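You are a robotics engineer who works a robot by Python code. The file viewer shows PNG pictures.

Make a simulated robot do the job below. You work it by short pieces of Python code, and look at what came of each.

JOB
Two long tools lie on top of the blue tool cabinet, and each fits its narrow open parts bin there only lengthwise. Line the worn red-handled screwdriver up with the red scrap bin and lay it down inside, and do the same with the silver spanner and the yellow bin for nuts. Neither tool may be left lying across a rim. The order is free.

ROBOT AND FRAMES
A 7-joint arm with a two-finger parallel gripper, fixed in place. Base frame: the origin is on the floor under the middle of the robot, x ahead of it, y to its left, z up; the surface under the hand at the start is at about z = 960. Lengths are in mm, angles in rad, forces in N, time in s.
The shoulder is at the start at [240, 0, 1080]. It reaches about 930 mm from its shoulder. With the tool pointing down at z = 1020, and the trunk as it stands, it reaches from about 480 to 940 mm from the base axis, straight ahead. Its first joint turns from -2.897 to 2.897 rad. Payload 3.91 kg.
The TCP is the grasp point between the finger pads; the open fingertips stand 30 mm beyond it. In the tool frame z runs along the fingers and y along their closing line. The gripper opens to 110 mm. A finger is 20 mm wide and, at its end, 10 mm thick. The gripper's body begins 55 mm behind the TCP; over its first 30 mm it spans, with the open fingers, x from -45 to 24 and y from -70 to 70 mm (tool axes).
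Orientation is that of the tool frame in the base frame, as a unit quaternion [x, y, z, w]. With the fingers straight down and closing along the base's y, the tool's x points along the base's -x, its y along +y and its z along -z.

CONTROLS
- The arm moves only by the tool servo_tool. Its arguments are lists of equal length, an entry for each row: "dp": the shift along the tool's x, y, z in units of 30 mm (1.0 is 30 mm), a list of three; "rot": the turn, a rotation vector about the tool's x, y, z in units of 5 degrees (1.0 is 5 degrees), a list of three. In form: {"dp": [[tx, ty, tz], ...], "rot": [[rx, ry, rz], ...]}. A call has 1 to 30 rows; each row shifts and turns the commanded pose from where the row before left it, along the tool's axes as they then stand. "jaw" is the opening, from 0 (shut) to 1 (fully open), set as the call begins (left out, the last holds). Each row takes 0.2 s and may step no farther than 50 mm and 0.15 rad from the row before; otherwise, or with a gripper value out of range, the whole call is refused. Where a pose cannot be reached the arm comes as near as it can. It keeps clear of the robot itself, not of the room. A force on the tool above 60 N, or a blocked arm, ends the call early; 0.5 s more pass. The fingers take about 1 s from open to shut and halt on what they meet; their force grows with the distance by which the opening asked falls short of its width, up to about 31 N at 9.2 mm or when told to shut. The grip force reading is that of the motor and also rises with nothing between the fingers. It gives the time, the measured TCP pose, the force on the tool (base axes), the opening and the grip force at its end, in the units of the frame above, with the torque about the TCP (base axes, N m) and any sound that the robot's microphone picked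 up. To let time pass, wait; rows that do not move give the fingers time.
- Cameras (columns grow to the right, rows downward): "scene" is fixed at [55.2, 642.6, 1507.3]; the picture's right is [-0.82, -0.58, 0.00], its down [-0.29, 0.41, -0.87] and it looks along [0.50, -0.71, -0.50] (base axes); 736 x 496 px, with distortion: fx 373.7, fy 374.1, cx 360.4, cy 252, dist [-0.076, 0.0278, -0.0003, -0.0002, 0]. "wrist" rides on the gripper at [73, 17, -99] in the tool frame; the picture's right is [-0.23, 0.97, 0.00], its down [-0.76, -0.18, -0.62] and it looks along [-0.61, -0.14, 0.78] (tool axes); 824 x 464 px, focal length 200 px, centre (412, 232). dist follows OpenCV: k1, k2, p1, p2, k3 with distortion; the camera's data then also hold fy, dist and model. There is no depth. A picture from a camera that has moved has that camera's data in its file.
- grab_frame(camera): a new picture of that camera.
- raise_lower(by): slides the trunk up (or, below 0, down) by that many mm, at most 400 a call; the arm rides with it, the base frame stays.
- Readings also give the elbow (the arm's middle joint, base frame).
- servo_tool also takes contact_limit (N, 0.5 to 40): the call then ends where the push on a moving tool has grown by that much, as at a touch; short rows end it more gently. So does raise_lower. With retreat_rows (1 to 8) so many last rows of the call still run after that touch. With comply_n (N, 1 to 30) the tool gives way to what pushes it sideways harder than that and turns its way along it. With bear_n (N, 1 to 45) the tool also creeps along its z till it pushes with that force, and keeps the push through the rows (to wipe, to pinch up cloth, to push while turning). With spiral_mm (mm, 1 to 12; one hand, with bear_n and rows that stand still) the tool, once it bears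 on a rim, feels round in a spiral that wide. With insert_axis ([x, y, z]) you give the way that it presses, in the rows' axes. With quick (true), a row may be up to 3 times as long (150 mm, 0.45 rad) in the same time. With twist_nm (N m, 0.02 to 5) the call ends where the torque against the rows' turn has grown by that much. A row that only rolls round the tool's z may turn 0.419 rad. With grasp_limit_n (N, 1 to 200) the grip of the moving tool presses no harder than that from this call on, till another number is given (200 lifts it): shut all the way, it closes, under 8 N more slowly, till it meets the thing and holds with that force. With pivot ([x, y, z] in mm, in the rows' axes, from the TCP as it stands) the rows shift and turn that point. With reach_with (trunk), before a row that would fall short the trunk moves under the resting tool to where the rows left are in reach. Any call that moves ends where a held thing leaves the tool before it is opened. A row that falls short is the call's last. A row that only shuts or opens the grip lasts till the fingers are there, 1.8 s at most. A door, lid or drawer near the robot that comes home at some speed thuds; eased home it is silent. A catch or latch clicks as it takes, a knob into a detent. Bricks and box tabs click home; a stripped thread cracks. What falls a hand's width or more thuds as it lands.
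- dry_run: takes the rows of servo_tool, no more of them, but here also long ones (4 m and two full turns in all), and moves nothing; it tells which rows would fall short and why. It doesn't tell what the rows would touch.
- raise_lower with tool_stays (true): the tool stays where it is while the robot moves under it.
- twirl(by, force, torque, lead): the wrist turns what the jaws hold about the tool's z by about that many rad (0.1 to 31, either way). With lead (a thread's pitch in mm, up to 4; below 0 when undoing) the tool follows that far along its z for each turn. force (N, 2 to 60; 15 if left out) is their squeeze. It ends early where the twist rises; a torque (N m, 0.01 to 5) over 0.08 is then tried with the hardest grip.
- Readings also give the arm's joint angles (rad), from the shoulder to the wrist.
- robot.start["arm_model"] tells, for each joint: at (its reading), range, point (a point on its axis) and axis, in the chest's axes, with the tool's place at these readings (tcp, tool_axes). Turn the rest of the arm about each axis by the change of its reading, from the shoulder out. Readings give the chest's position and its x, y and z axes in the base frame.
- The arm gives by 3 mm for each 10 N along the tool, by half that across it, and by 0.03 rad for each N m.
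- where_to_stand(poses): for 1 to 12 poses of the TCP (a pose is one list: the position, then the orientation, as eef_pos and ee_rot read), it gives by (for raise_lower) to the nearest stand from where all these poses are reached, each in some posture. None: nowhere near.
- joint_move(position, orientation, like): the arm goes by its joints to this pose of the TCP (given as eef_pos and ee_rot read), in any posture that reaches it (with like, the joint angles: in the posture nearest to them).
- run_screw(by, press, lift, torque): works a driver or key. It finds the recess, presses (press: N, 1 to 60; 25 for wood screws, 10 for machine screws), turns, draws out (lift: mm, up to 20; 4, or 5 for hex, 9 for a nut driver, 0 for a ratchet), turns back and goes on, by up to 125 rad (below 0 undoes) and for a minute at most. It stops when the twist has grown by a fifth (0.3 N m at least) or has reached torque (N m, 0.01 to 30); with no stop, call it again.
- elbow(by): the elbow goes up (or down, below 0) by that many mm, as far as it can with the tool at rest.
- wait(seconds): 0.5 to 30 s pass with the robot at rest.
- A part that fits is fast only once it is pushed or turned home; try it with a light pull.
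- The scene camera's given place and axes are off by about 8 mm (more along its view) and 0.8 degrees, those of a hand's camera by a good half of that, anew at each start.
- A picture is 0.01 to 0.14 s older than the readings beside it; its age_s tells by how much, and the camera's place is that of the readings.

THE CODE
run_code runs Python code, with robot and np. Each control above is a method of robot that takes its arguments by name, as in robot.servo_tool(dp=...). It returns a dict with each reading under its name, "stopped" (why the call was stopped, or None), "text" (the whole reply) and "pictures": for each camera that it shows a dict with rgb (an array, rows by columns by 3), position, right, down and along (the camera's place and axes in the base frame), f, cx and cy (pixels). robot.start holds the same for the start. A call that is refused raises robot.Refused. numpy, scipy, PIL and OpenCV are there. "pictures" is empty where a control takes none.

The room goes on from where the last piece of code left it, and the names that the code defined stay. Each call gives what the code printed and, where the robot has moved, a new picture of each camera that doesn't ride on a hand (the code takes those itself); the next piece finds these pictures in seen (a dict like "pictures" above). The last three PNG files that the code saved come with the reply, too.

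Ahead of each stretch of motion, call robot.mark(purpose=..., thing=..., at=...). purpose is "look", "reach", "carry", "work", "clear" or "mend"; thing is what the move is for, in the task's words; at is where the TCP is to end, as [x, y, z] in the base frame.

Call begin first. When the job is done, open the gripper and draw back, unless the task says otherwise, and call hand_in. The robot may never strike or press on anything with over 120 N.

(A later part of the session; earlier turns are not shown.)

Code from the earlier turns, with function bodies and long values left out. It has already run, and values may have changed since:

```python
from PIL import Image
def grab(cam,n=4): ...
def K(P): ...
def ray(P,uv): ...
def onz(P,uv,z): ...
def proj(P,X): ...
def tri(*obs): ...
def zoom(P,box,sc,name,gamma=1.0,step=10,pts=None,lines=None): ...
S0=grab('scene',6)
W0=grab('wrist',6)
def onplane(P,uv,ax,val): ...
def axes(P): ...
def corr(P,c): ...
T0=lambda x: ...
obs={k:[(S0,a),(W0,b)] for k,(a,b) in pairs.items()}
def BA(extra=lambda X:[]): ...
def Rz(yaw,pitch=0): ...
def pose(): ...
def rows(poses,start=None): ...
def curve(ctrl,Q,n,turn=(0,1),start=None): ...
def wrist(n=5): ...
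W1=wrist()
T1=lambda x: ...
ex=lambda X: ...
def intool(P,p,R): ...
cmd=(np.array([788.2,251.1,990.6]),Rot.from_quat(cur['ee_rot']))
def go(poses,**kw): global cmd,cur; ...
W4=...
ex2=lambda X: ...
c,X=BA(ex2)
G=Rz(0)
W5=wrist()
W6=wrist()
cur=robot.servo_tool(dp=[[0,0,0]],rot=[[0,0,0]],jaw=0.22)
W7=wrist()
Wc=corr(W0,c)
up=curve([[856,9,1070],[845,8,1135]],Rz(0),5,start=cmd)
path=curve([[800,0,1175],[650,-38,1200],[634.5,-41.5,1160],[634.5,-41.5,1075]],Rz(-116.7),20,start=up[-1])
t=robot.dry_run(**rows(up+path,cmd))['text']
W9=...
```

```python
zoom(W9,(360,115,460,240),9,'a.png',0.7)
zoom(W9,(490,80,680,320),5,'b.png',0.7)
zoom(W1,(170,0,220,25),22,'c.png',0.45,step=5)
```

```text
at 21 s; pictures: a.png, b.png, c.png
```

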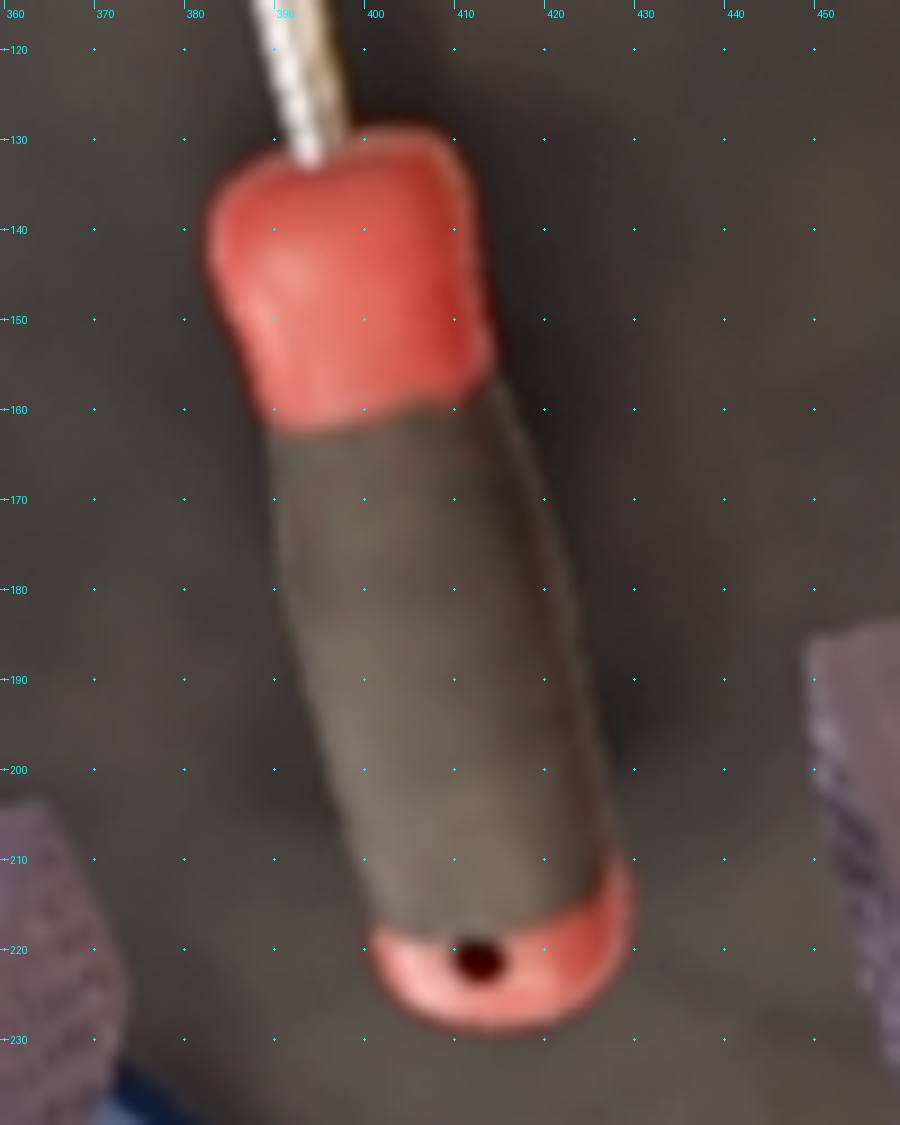

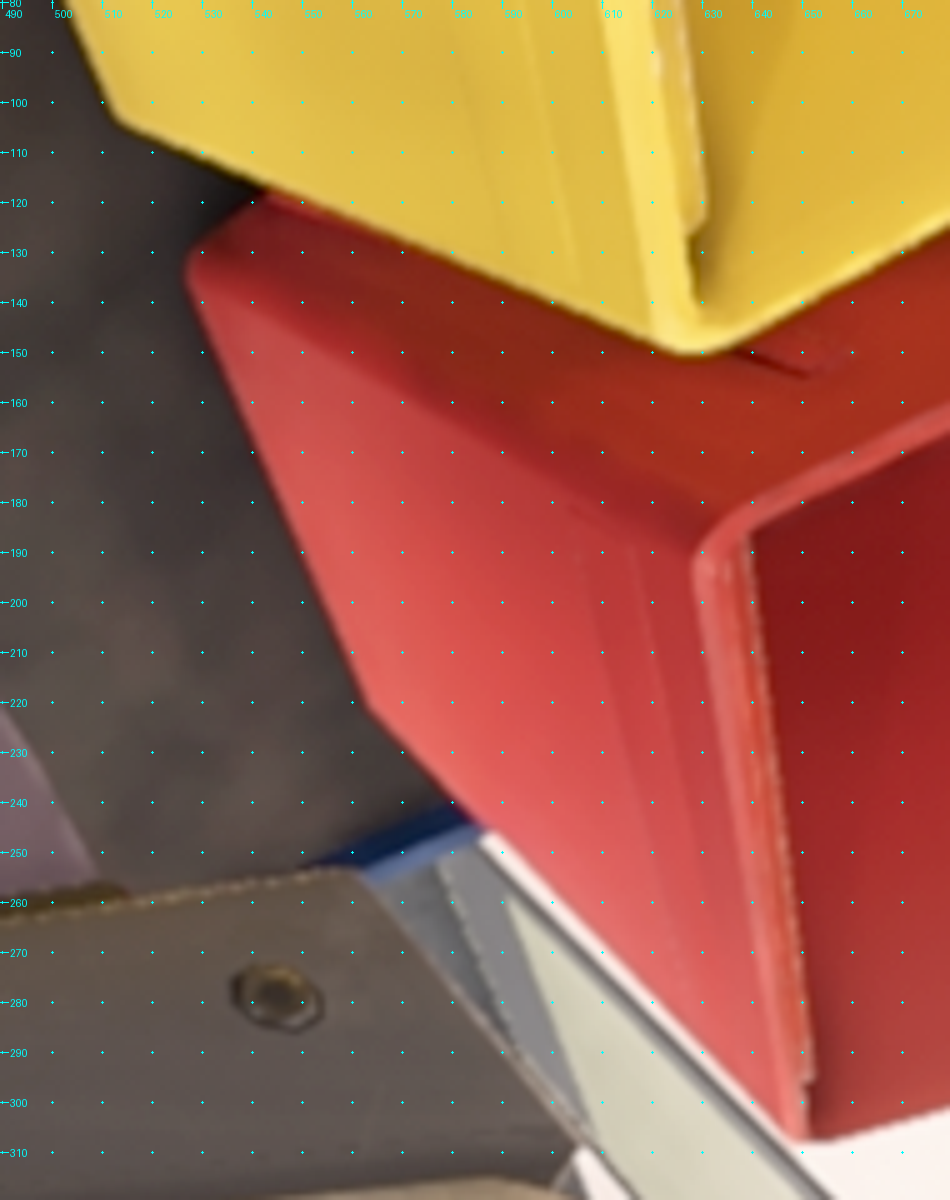

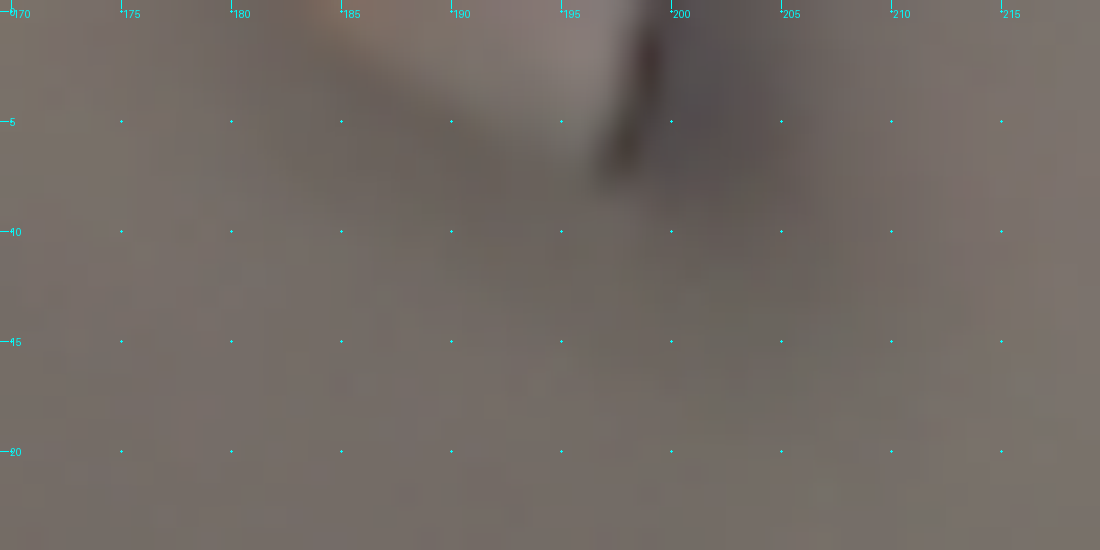

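```python
obs['Yb_R'].append((W9,(512.5,104))); obs['Rb_L'].append((W9,(526.5,132.5)))
obs['Yt_R']=[(S0,(308,208.8)),(W4,(243,20)),(W9,(623,149))]
obs['Rt_L'].append((W9,(629,186.5))); obs['Rt_R'].append((W9,(648,307.5)))
obs['Rb_R']=[(S0,(344.5,226.5)),(W9,(564,222))]
obs['sh_root'].append((W9,(395,131)))
obs['hole']=[(W0,(350.5,181.5)),(W9,(412.8,221.3)),(S0,(351.7,248))]
ex3=lambda X:ex2(X)+[(X['Yb_L'][2]-X['Rb_R'][2])/.5,(X['Yb_L'][2]-960.3)/.7]
c,X=BA(ex3)
W9c=corr(W9,c);W0c=corr(W0,c);Sc=corr(S0,c)
for k,(u,v) in dict(front=((382.7,141),(411.8,135)),waist=((389,162),(414.5,156)),mid=((391,182),(422,175)),rear=((401,218),(429.5,212))).items():
    a=onz(W9c,u,976);b=onz(W9c,v,976); print(k,(a+b)/2,np.linalg.norm(a-b))
for z in (970,975,980): print(z,'butt0',onz(W0c,(343.3,178.7),z),'butt9',onz(W9c,(416,229),z),'shaft',onz(W9c,(365.5,1),z),'tip',onz(corr(W1,c),(198,5),z),'tipS',onz(Sc,(285,273),z))
print(tri((corr(W1,c),(198.5,2)),(Sc,(285,273))))
print('lip',tri((corr(W4,c),(66,110.5)),(W9c,(652,295))),tri((corr(W4,c),(266,42)),(W9c,(630,123))))
zoom(S0,(275,240,365,285),15,'a.png',0.5)
```

```text
cost 31.874277944317587 scene [-0.19  6.7   4.6 ] [0.26 0.29 0.15] wrist [ 4.33  2.27 -1.58] [-0.21 -0.31 -0.46]
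Yb_L [745.9   81.13 960.67] [0.53 0.76 0.64] [0.1, 0.8, 0.3]
Yb_R [744.34 -58.4  960.71] [0.58 0.66 0.79] [0.3, 0.7, 0.2]
Yt_L [ 741.77   86.12 1084.67] [1.43 1.09 0.78] [0.1, 0.0]
Yt_R [ 742.48  -60.38 1084.51] [0.24 0.66 0.81] [0.5, 1.8, 1.2]
Rb_L [745.77 -89.9  960.66] [0.61 0.78 0.79] [0.5, 0.3, 0.2]
Rt_L [ 742.62  -84.6  1084.66] [0.26 0.66 0.8 ] [0.4, 0.6, 0.6, 0.7]
sh_end [691.76  78.71 968.74] [2.08 1.34 2.61] [0.3, 0.3]
sh_root [648.64  -5.72 972.78] [0.56 0.55 1.65] [0.3, 0.4, 0.1]
cabFL [527.59 387.36 968.47] [0.96 1.04 1.42] [0.2, 0.2]
cabFR [ 531.63 -287.83  968.48] [1.23 2.22 1.49] [0.1, 0.0]
ring [853.43 282.12 970.4 ] [1.91 0.78 2.28] [0.2, 0.1]
throat [726.79 215.85 963.88] [0.46 0.58 2.45] [1.3, 1.1, 0.9]
jawR [717.62 202.06 966.96] [0.35 0.63 2.08] [0.6, 0.5, 0.3]
jawL [707.61 212.58 964.19] [0.31 0.49 1.96] [0.1, 0.7, 0.4]
Yb_BL [971.93  83.72 960.68] [1.82 1.22 0.81] [0.3, 0.1]
Yt_BL [ 975.4    85.18 1084.71] [1.   0.65 0.74] [0.9, 0.2, 0.1]
Rt_R [ 743.5  -228.32 1084.81] [0.48 1.34 0.84] [0.4, 0.1, 0.3]
Rt_BR [ 974.7  -230.43 1084.66] [1.61 1.74 0.92] [0.4, 0.1]
Rlow_R [ 973.52 -219.76 1029.7 ] [4.59 5.67 4.8 ] [0.2, 0.1]
nut3L [876.05  36.37 972.79] [1.61 0.79 3.71] [0.0, 0.0]
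nut4L [917.8   36.61 973.06] [2.49 0.87 4.34] [0.0, 0.0]
Rb_R [ 746.01 -231.03  960.69] [0.84 1.5  0.8 ] [0.3, 0.1]
hole [605.49 -84.76 992.45] [0.71 0.93 1.44] [0.4, 0.1, 0.7]
known [0.5, 1.3, 1.6, 1.2, 0.4, 0.5, 0.2, 0.4, 0.1, 0.2, 2.2, 1.3, 1.0, 0.6, 0.3, 0.3, 0.5, 0.6]
front [646.73 -10.95 976.  ] 27.715194018998446
waist [637.26 -28.18 976.  ] 26.056012453779104
mid [627.69 -46.68 976.  ] 33.65677348514447
rear [606.   -88.59 976.  ] 35.10022264908616
970 butt0 [ 604.52 -106.99  970.  ] butt9 [ 590.81 -109.64  970.  ] shaft [686.97  66.72 970.  ] tip [701.58  95.32 970.  ] tipS [693.57  95.23 970.  ]
975 butt0 [ 602.74 -104.76  975.  ] butt9 [ 593.16 -106.52  975.  ] shaft [686.98  65.54 975.  ] tip [701.77  98.98 975.  ] tipS [687.68 100.34 975.  ]
980 butt0 [ 600.97 -102.53  980.  ] butt9 [ 595.51 -103.4   980.  ] shaft [686.98  64.36 980.  ] tip [701.96 102.64 980.  ] tipS [681.79 105.45 980.  ]
(array([699.63,  90.94, 964.42]), [1.0, 1.0])
lip (array([ 752.01, -224.92, 1077.37]), [0.4, 0.4]) (array([ 751.66,  -57.27, 1075.53]), [0.2, 0.2])
at 21 s; pictures: a.png
```

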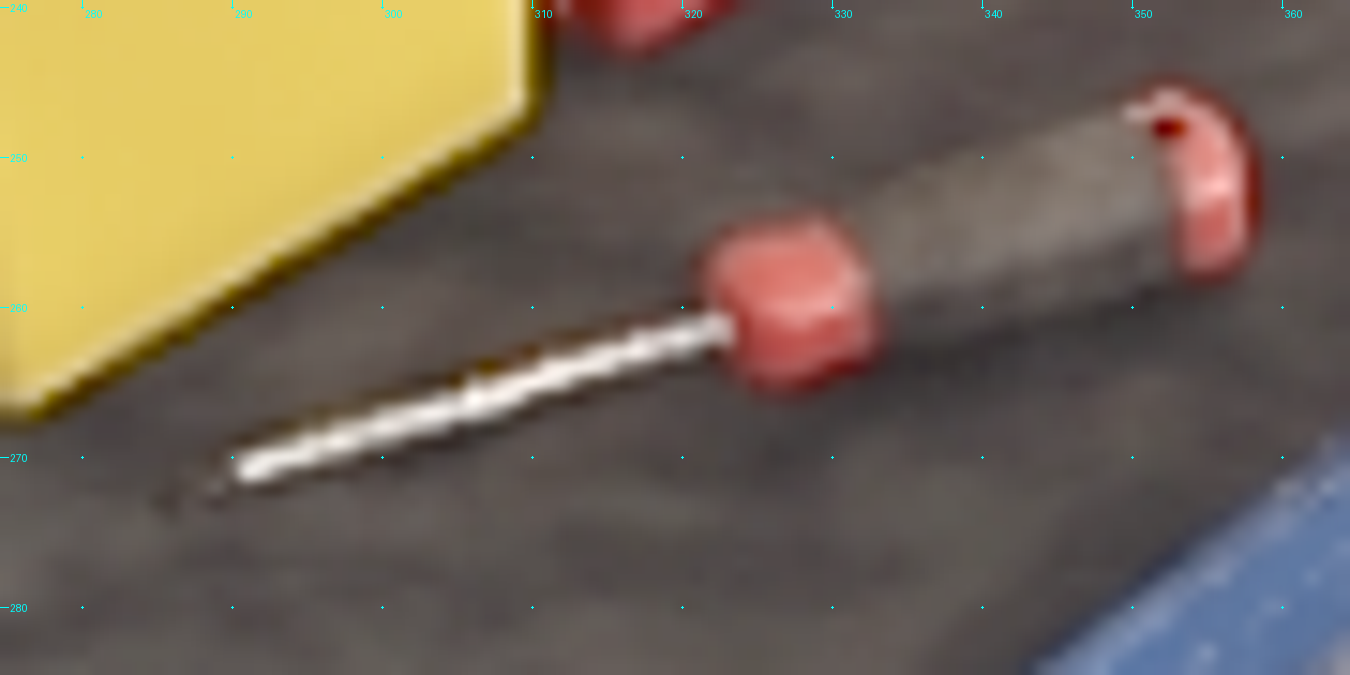

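```python
robot.mark(purpose="reach",thing="red-handled screwdriver",at=[628,-46,994])
G=Rz(-117.7)
go(curve([[627.2,-45.3,1040],[627.2,-45.3,994.5]],G,6,start=cmd))
W10=wrist()
if not cur['stopped']:
    cur=robot.servo_tool(dp=[[0,0,0]],rot=[[0,0,0]],jaw=0); print(cur['text'])
W11=wrist(); S11=grab('scene',6); pg,Rg=pose()
zoom(W10,(300,0,520,300),4,'a.png',0.7,step=20); zoom(W11,(300,0,520,300),4,'b.png',0.7,step=20)
zoom(S11,(275,230,375,285),13,'c.png',0.5)
```

```text
clock: 22.5
eef_pos: [627.0, -47.0, 992.7]
ee_rot: [0.855, 0.519, -0.001, -0.001]
wrist_force: [0.1, 1.1, -0.3]
torque: [0.03, -0.03, 0.01]
opening: 61.7
gripper_force: 0.2
joint angles: [1.248, 1.885, -1.403, 2.14, -1.215, 1.539, -0.178]
elbow: [380.0, -311.8, 1198.8]
joints allow a turn about the tool's z of: [1.222, -2.793]
trunk travel left (down, up): [-595.0, 88.0]
chest position: [140.1, 0.3, 1081.2]
chest axes: [[1.0, 0.0, 0.0], [0.0, 1.0, 0.0], [0.0, 0.0, 1.0]]
clock: 23.7
eef_pos: [627.0, -46.9, 992.8]
ee_rot: [0.855, 0.519, -0.001, 0.0]
wrist_force: [0.1, 0.5, 0.0]
mean force: [0.29, -0.02, -0.02]
torque: [-0.01, -0.02, -0.03]
opening: 32.2
gripper_force: 30.6
joint angles: [1.248, 1.885, -1.401, 2.14, -1.215, 1.539, -0.178]
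elbow: [380.0, -311.8, 1198.8]
joints allow a turn about the tool's z of: [1.222, -2.793]
trunk travel left (down, up): [-595.0, 88.0]
chest position: [140.1, 0.3, 1081.2]
chest axes: [[1.0, 0.0, 0.0], [0.0, 1.0, 0.0], [0.0, 0.0, 1.0]]
at 24 s; pictures: scene, a.png, b.png, c.png
```

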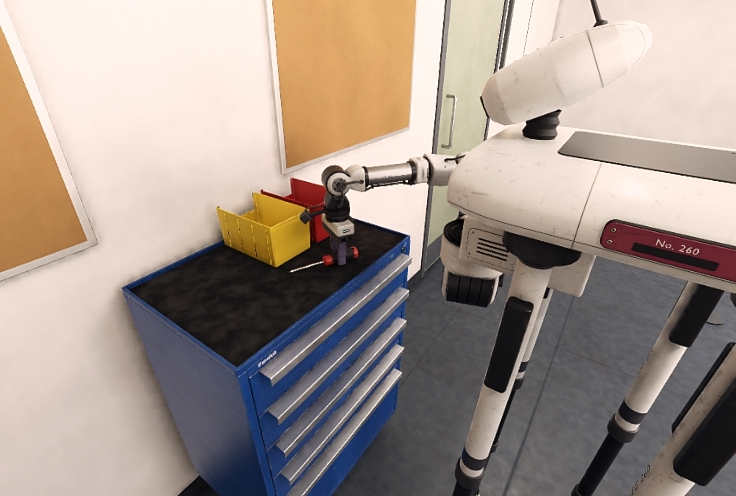

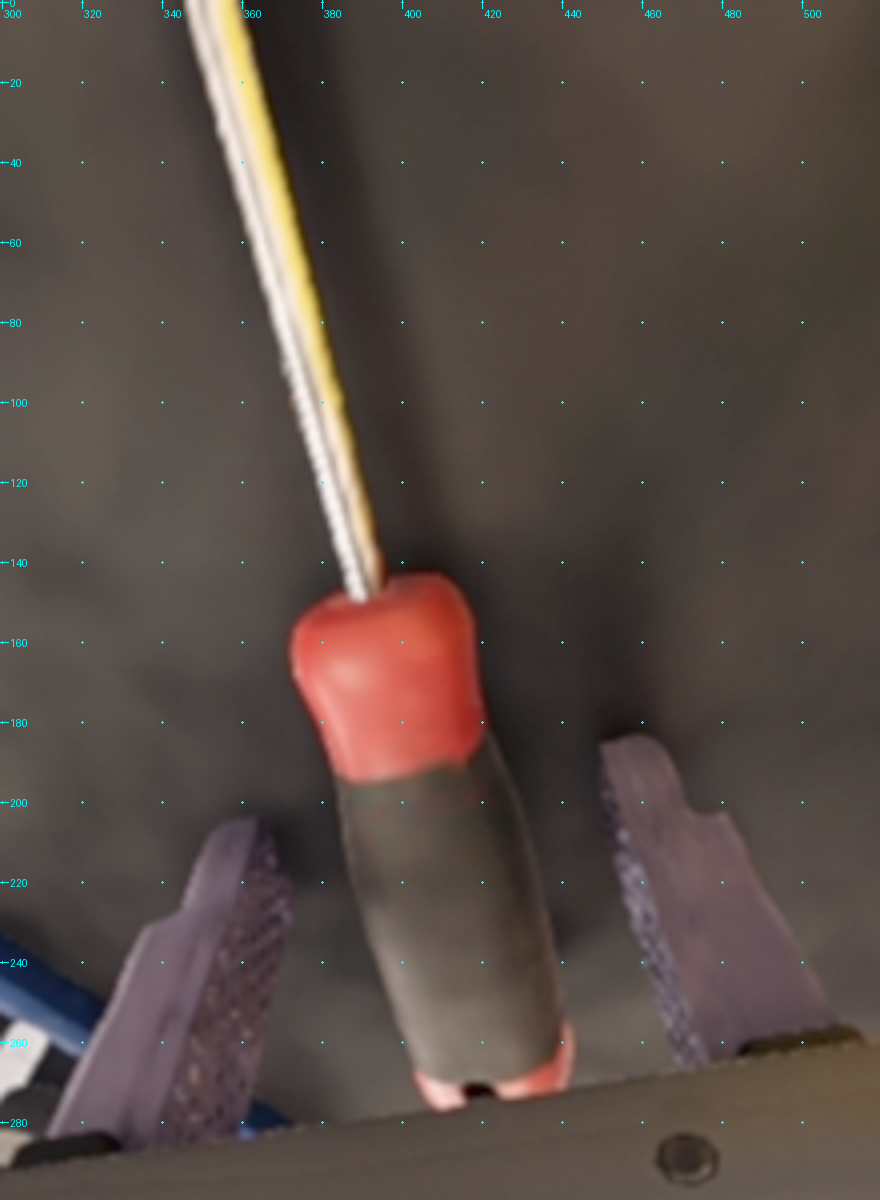

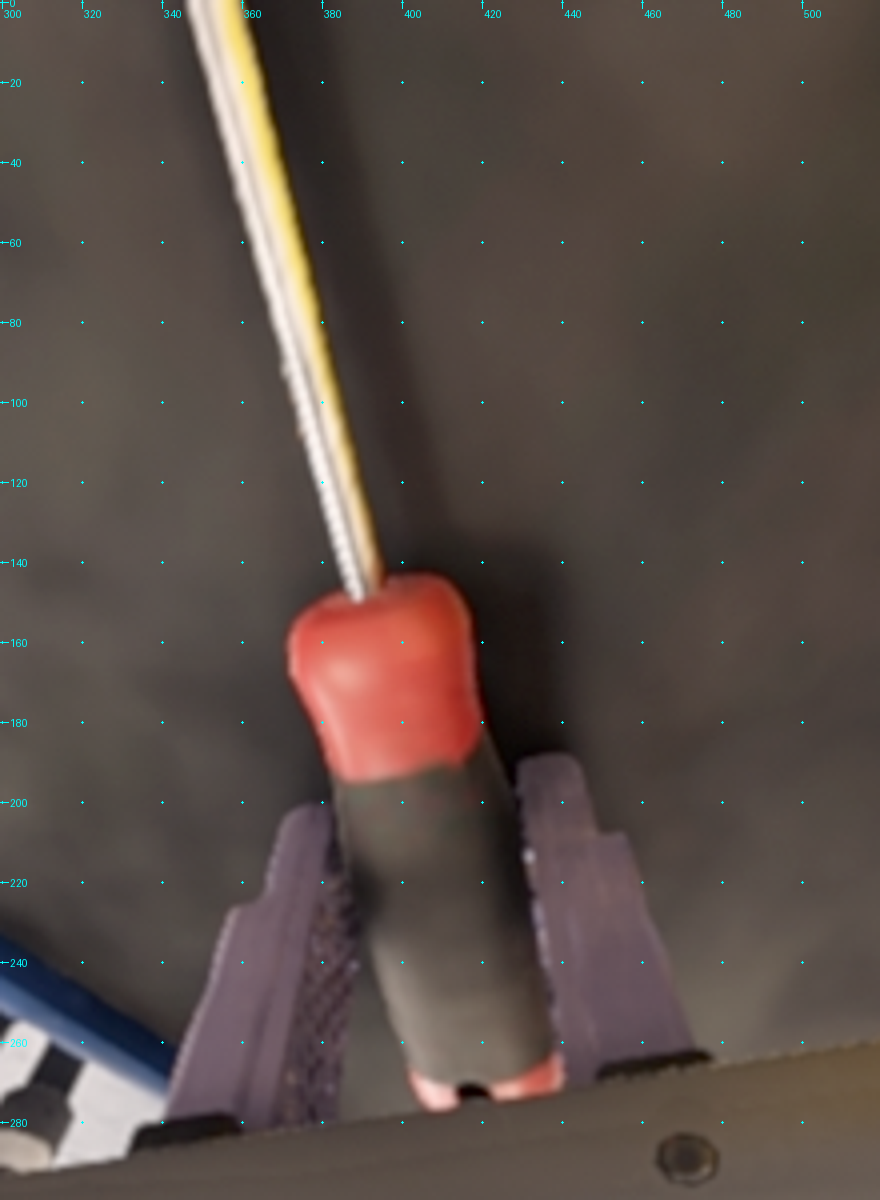

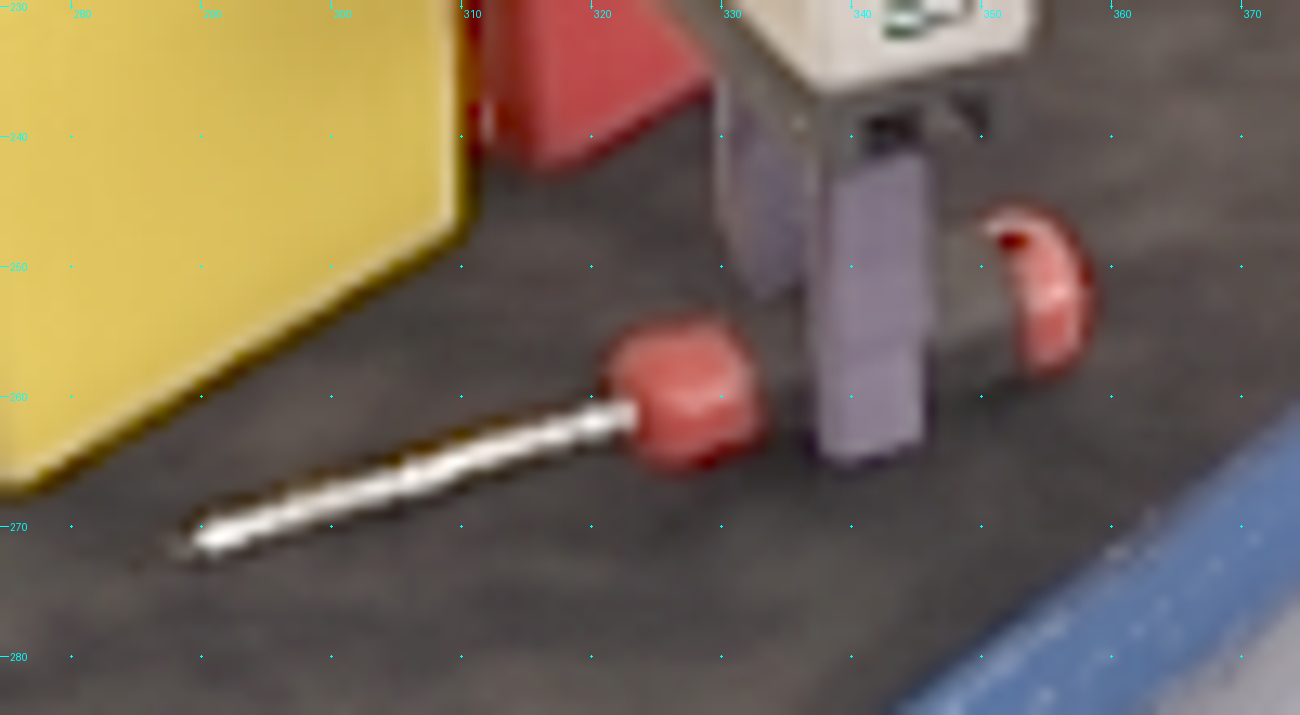

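```python
print('cab back',onz(corr(W4,c),(682,174),968),onz(Sc,(122,288),968))
tipT=np.array([156.5,0,28]); buttT=np.array([-63,0,15])
G=Rz(-167.5)
path=curve([[627,-45,1170],[622,-45,1215],[690,-90,1200],[805,-155,1200],[821,-160,1136]],G,17,turn=(.27,.98),start=cmd)
for p,R in path: print(p,p+R.apply(tipT))
print(np.abs(rows(path,cmd)['rot']).max()*5)
t=robot.dry_run(**rows(path+[([820,-160,1070],G),([812,-160,996],G)],cmd))['text']; print(t)
ok=all((p+R.apply(tipT))[0]<722 or (p+R.apply(tipT))[2]>1103 for p,R in path); print(ok)
if ok and t.startswith('every'):
    robot.mark(purpose="carry",thing="red-handled screwdriver",at=[813,-160,996])
    go(path)
    W12=wrist(); S12=grab('scene',8)
    zoom(W12,(0,0,824,464),2,'w.png',0.7,step=50)
    p,R=pose(); zoom(corr(S12,c),(255,130,365,220),12,'a.png',0.6,pts=[p+R.apply(tipT),p+R.apply(buttT)])
```

```text
cab back [987.45 392.5  968.  ] [984.35 388.18 968.  ]
[ 627.19  -45.29 1003.59] [699.93  93.28 975.59]
[ 627.15  -45.27 1018.31] [699.9   93.29 990.31]
[ 627.12  -45.29 1037.91] [ 699.87   93.27 1009.91]
[ 627.23  -45.47 1061.64] [ 699.98   93.09 1033.64]
[ 627.84  -46.06 1088.73] [ 700.59   92.5  1060.73]
[ 629.87  -47.69 1118.34] [ 708.08   87.87 1090.34]
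[ 635.66  -51.87 1149.07] [ 726.3    75.71 1121.07]
[ 650.4   -61.74 1176.17] [ 753.07   56.37 1148.17]
[ 675.25  -77.52 1190.6 ] [ 789.08   29.87 1162.6 ]
[ 702.95  -94.47 1194.15] [ 826.72    1.3  1166.15]
[ 730.04 -110.57 1192.12] [ 862.3   -26.9  1164.12]
[ 755.33 -125.22 1186.74] [ 894.49  -53.62 1158.74]
[ 777.89 -137.94 1178.78] [ 922.38  -77.82 1150.78]
[ 796.64 -148.15 1168.49] [ 945.03  -98.41 1140.49]
[ 810.28 -155.21 1156.41] [ 961.33 -114.24 1128.41]
[ 818.01 -158.84 1144.49] [ 970.71 -124.56 1116.49]
[ 821. -160. 1136.] [ 973.79 -126.13 1108.  ]
5.667802868503506
every row is in reach
True
clock: 27.6
eef_pos: [821.1, -162.1, 1135.4]
ee_rot: [0.994, 0.11, -0.002, 0.001]
wrist_force: [0.1, 0.2, -0.3]
torque: [-0.05, 0.02, 0.0]
opening: 32.2
gripper_force: 30.6
joint angles: [0.852, 2.018, -1.525, 1.058, -1.194, 1.826, 0.045]
elbow: [479.1, -220.5, 1236.4]
joints allow a turn about the tool's z of: [2.967, -2.967]
trunk travel left (down, up): [-595.0, 88.0]
chest position: [140.0, 0.3, 1081.7]
chest axes: [[1.0, 0.0, 0.0001], [0.0, 1.0, 0.0], [-0.0001, 0.0, 1.0]]
at 28 s; pictures: scene, w.png, a.png
```

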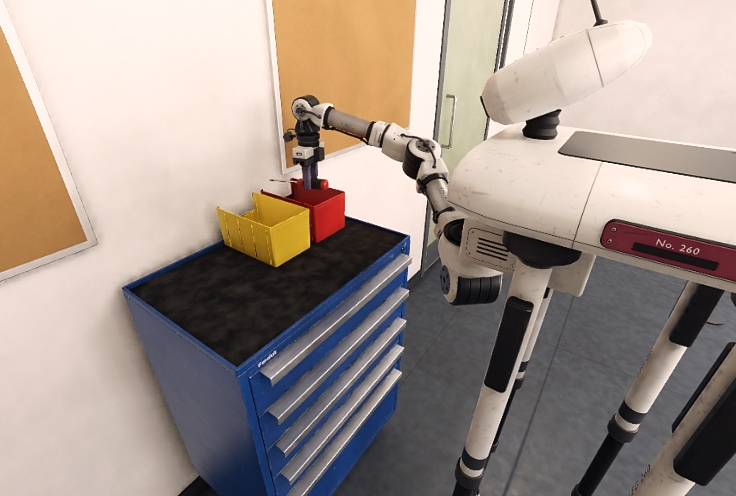

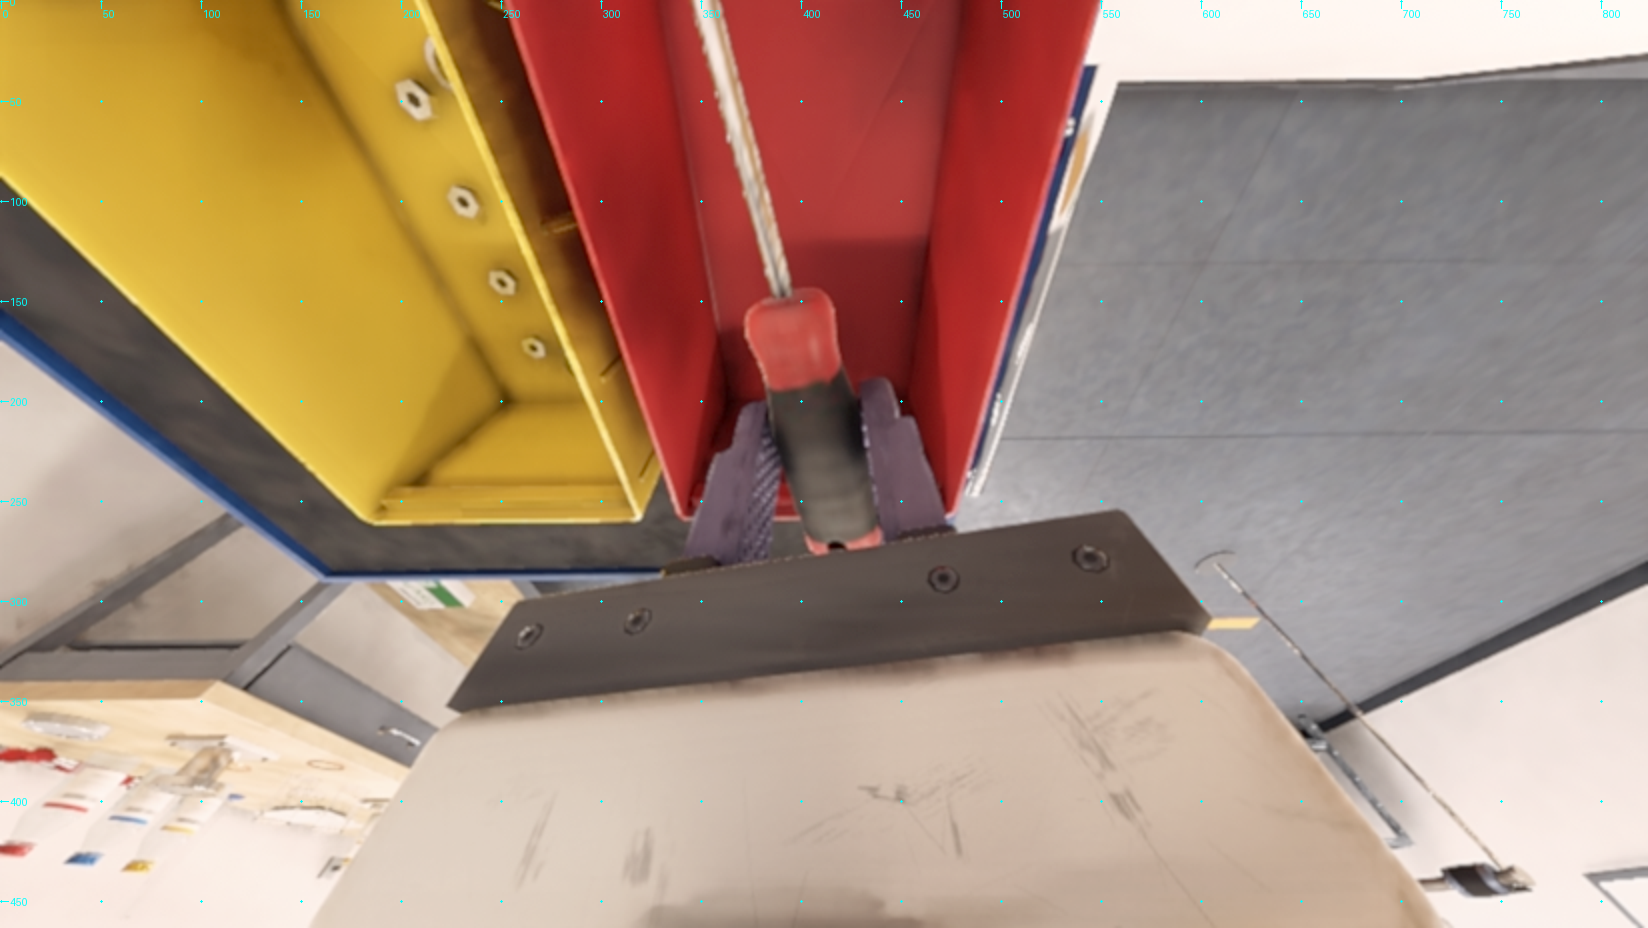

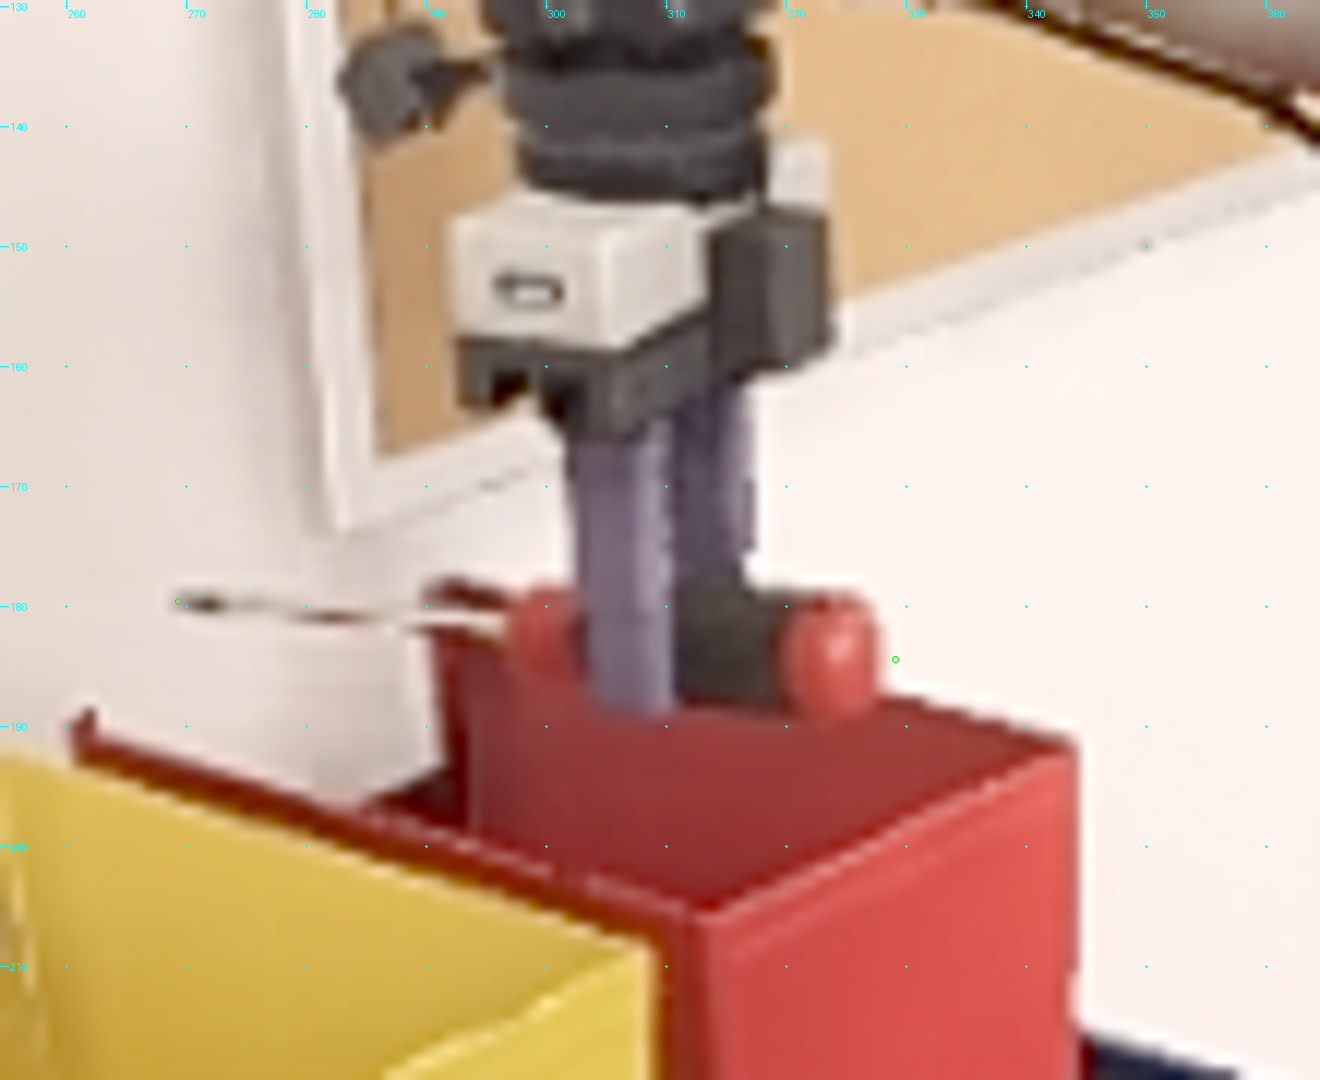

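```python
Wc=corr(W12,c)
zoom(Wc,(170,180,490,290),5,'a.png',0.7,lines=[[[753,-57,1077],[753,80,1077]],[[747,-56,963],[747,79,963]]])
for x in (750,753,756): print(onplane(Wc,(270,242.5),0,x))
print(onz(Wc,(270,261.5),1084.7),onz(Wc,(338,260),1084.7),onz(Wc,(479,258),1084.7),onz(Wc,(256,10),1084.7),onz(Wc,(547,10),1084.7))
```

```text
[ 750.     -3.68 1065.96]
[ 753.     -6.85 1069.32]
[ 756.    -10.02 1072.68]
[ 738.91   -8.92 1084.7 ] [ 740.65  -83.58 1084.7 ] [ 742.48 -237.06 1084.7 ] [ 925.18  -85.15 1084.7 ] [ 925.11 -233.62 1084.7 ]
at 28 s; pictures: a.png
```

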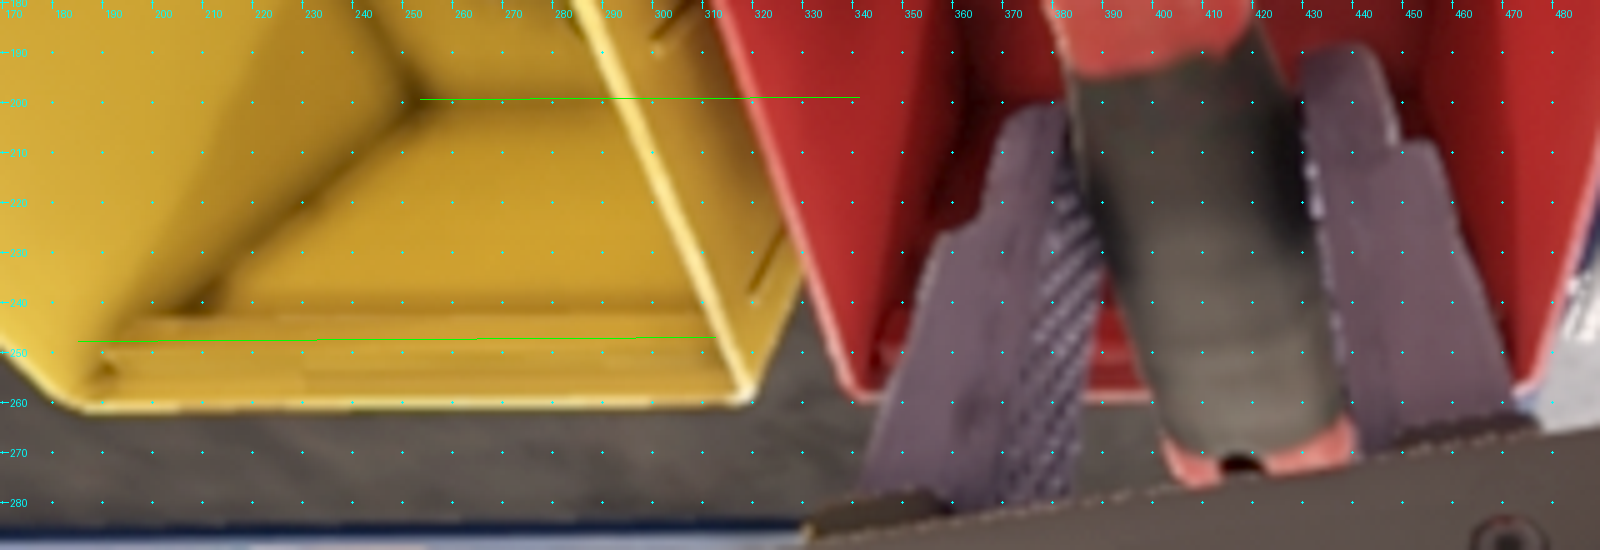

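```python
robot.mark(purpose="carry",thing="red-handled screwdriver",at=[810,-159,996])
G=Rz(-171)
go([([820.5,-159.5,1126],Rz(-168.2)),([819.5,-158.5,1112],Rz(-169.3)),([818,-158,1102],Rz(-170))])
if not cur['stopped']:
    go([([817,-158,1090],Rz(-170.5)),([815,-158,1079],G),([811,-158,1068],G),([810,-158,1060],G),([810,-158,1045],G),([810,-158,1025],G)],contact_limit=2.5)
W13=wrist(); S13=grab('scene')
zoom(W13,(200,0,620,300),3,'a.png',0.7,step=20); zoom(S13,(245,140,365,255),9,'b.png',0.6)
```

```text
clock: 28.5
eef_pos: [817.4, -158.6, 1102.1]
ee_rot: [0.996, 0.088, 0.001, -0.002]
wrist_force: [0.2, 0.1, -0.8]
torque: [0.0, 0.04, -0.02]
opening: 32.2
gripper_force: 31.1
joint angles: [0.894, 1.981, -1.534, 1.161, -1.203, 1.758, 0.133]
elbow: [472.6, -236.1, 1226.5]
joints allow a turn about the tool's z of: [2.967, -3.142]
trunk travel left (down, up): [-595.0, 88.0]
chest position: [140.1, 0.1, 1081.7]
chest axes: [[1.0, 0.0001, 0.0], [-0.0001, 1.0, 0.0003], [0.0, -0.0003, 1.0]]
clock: 32.1
eef_pos: [810.8, -159.8, 1022.7]
ee_rot: [0.997, 0.08, -0.001, -0.002]
wrist_force: [0.1, -0.5, -1.2]
torque: [0.03, 0.07, -0.01]
opening: 32.2
gripper_force: 31.0
joint angles: [0.96, 1.892, -1.583, 1.326, -1.253, 1.634, 0.215]
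elbow: [466.0, -258.6, 1191.2]
joints allow a turn about the tool's z of: [2.793, -3.142]
trunk travel left (down, up): [-595.0, 88.0]
chest position: [140.1, 0.3, 1081.7]
chest axes: [[1.0, 0.0, 0.0], [0.0, 1.0, 0.0], [0.0, 0.0, 1.0]]
at 32 s; pictures: scene, a.png, b.png
```

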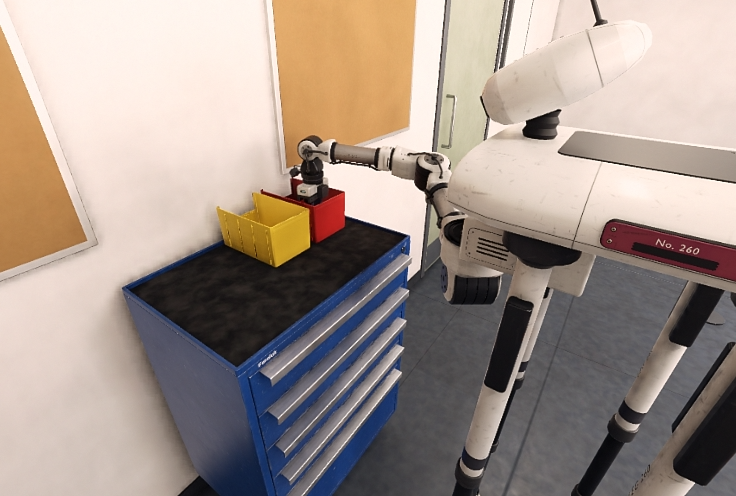

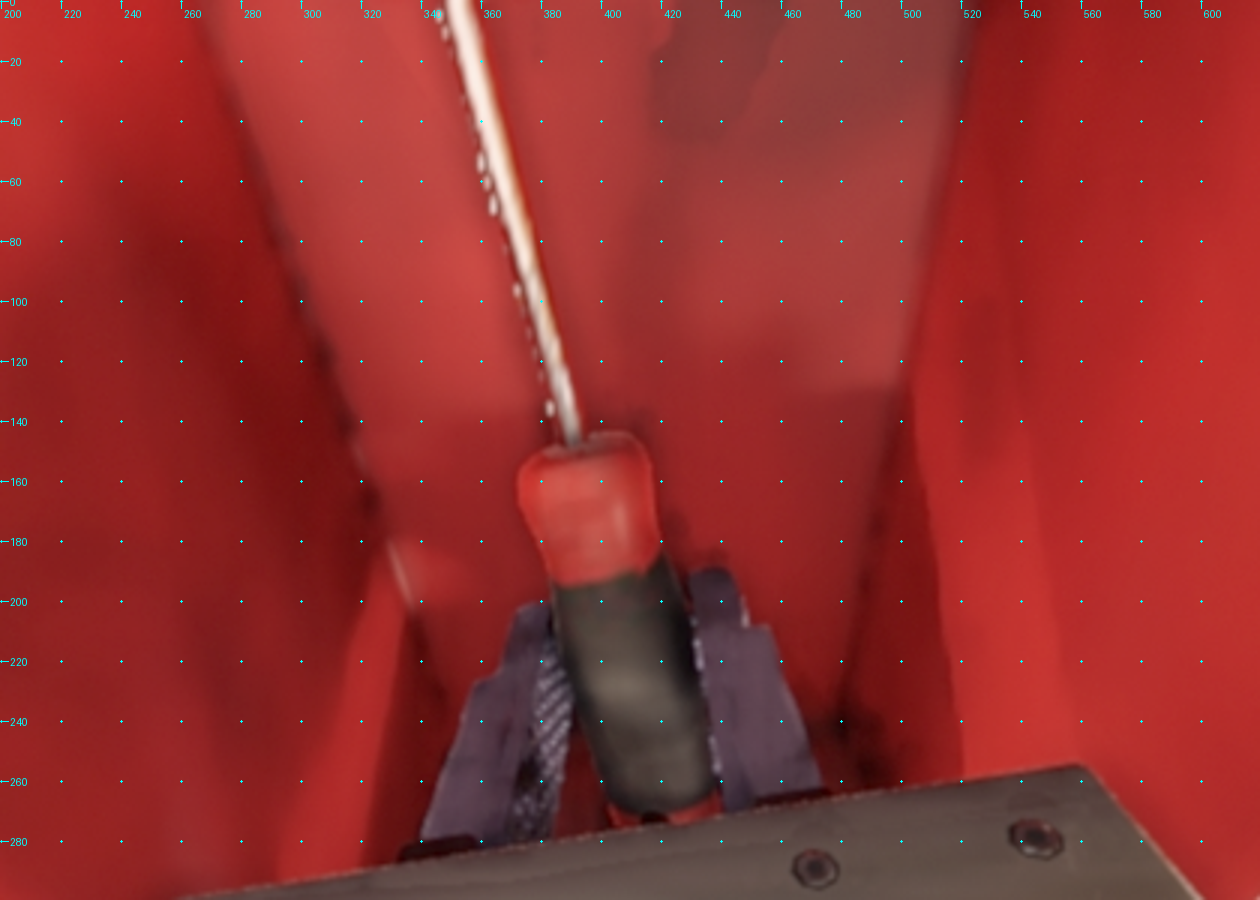

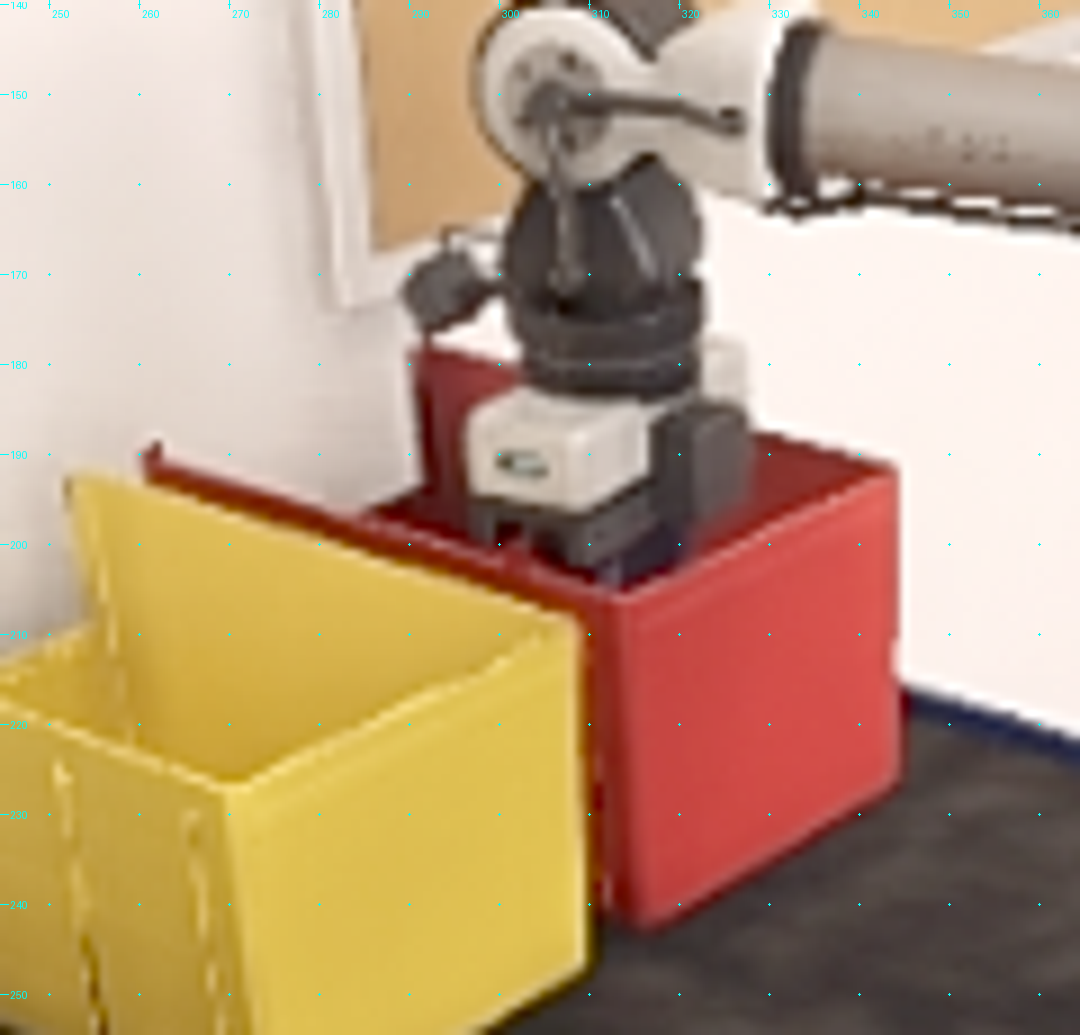

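```python
go([([809.5,-158,z],G) for z in (1012,1003,1000,998.3,997)],contact_limit=2.5)
W14=wrist(); zoom(W14,(200,0,620,300),3,'a.png',0.7,step=20)
```

```text
clock: 34.2
eef_pos: [809.9, -158.7, 996.1]
ee_rot: [0.997, 0.08, 0.0, -0.002]
wrist_force: [0.0, 0.2, 0.5]
torque: [0.03, -0.05, -0.02]
opening: 32.2
gripper_force: 30.6
joint angles: [0.97, 1.859, -1.606, 1.36, -1.278, 1.595, 0.229]
elbow: [464.2, -268.9, 1181.0]
joints allow a turn about the tool's z of: [2.793, -3.142]
trunk travel left (down, up): [-596.0, 87.0]
chest position: [140.1, 0.3, 1081.7]
chest axes: [[1.0, 0.0, 0.0], [0.0, 1.0, 0.0], [0.0, 0.0, 1.0]]
stopped in row 5: the force on the tool changed by as much as was asked; the commanded pose now lies on the row's line, as far along as the tool got
at 34 s; pictures: scene, a.png
```

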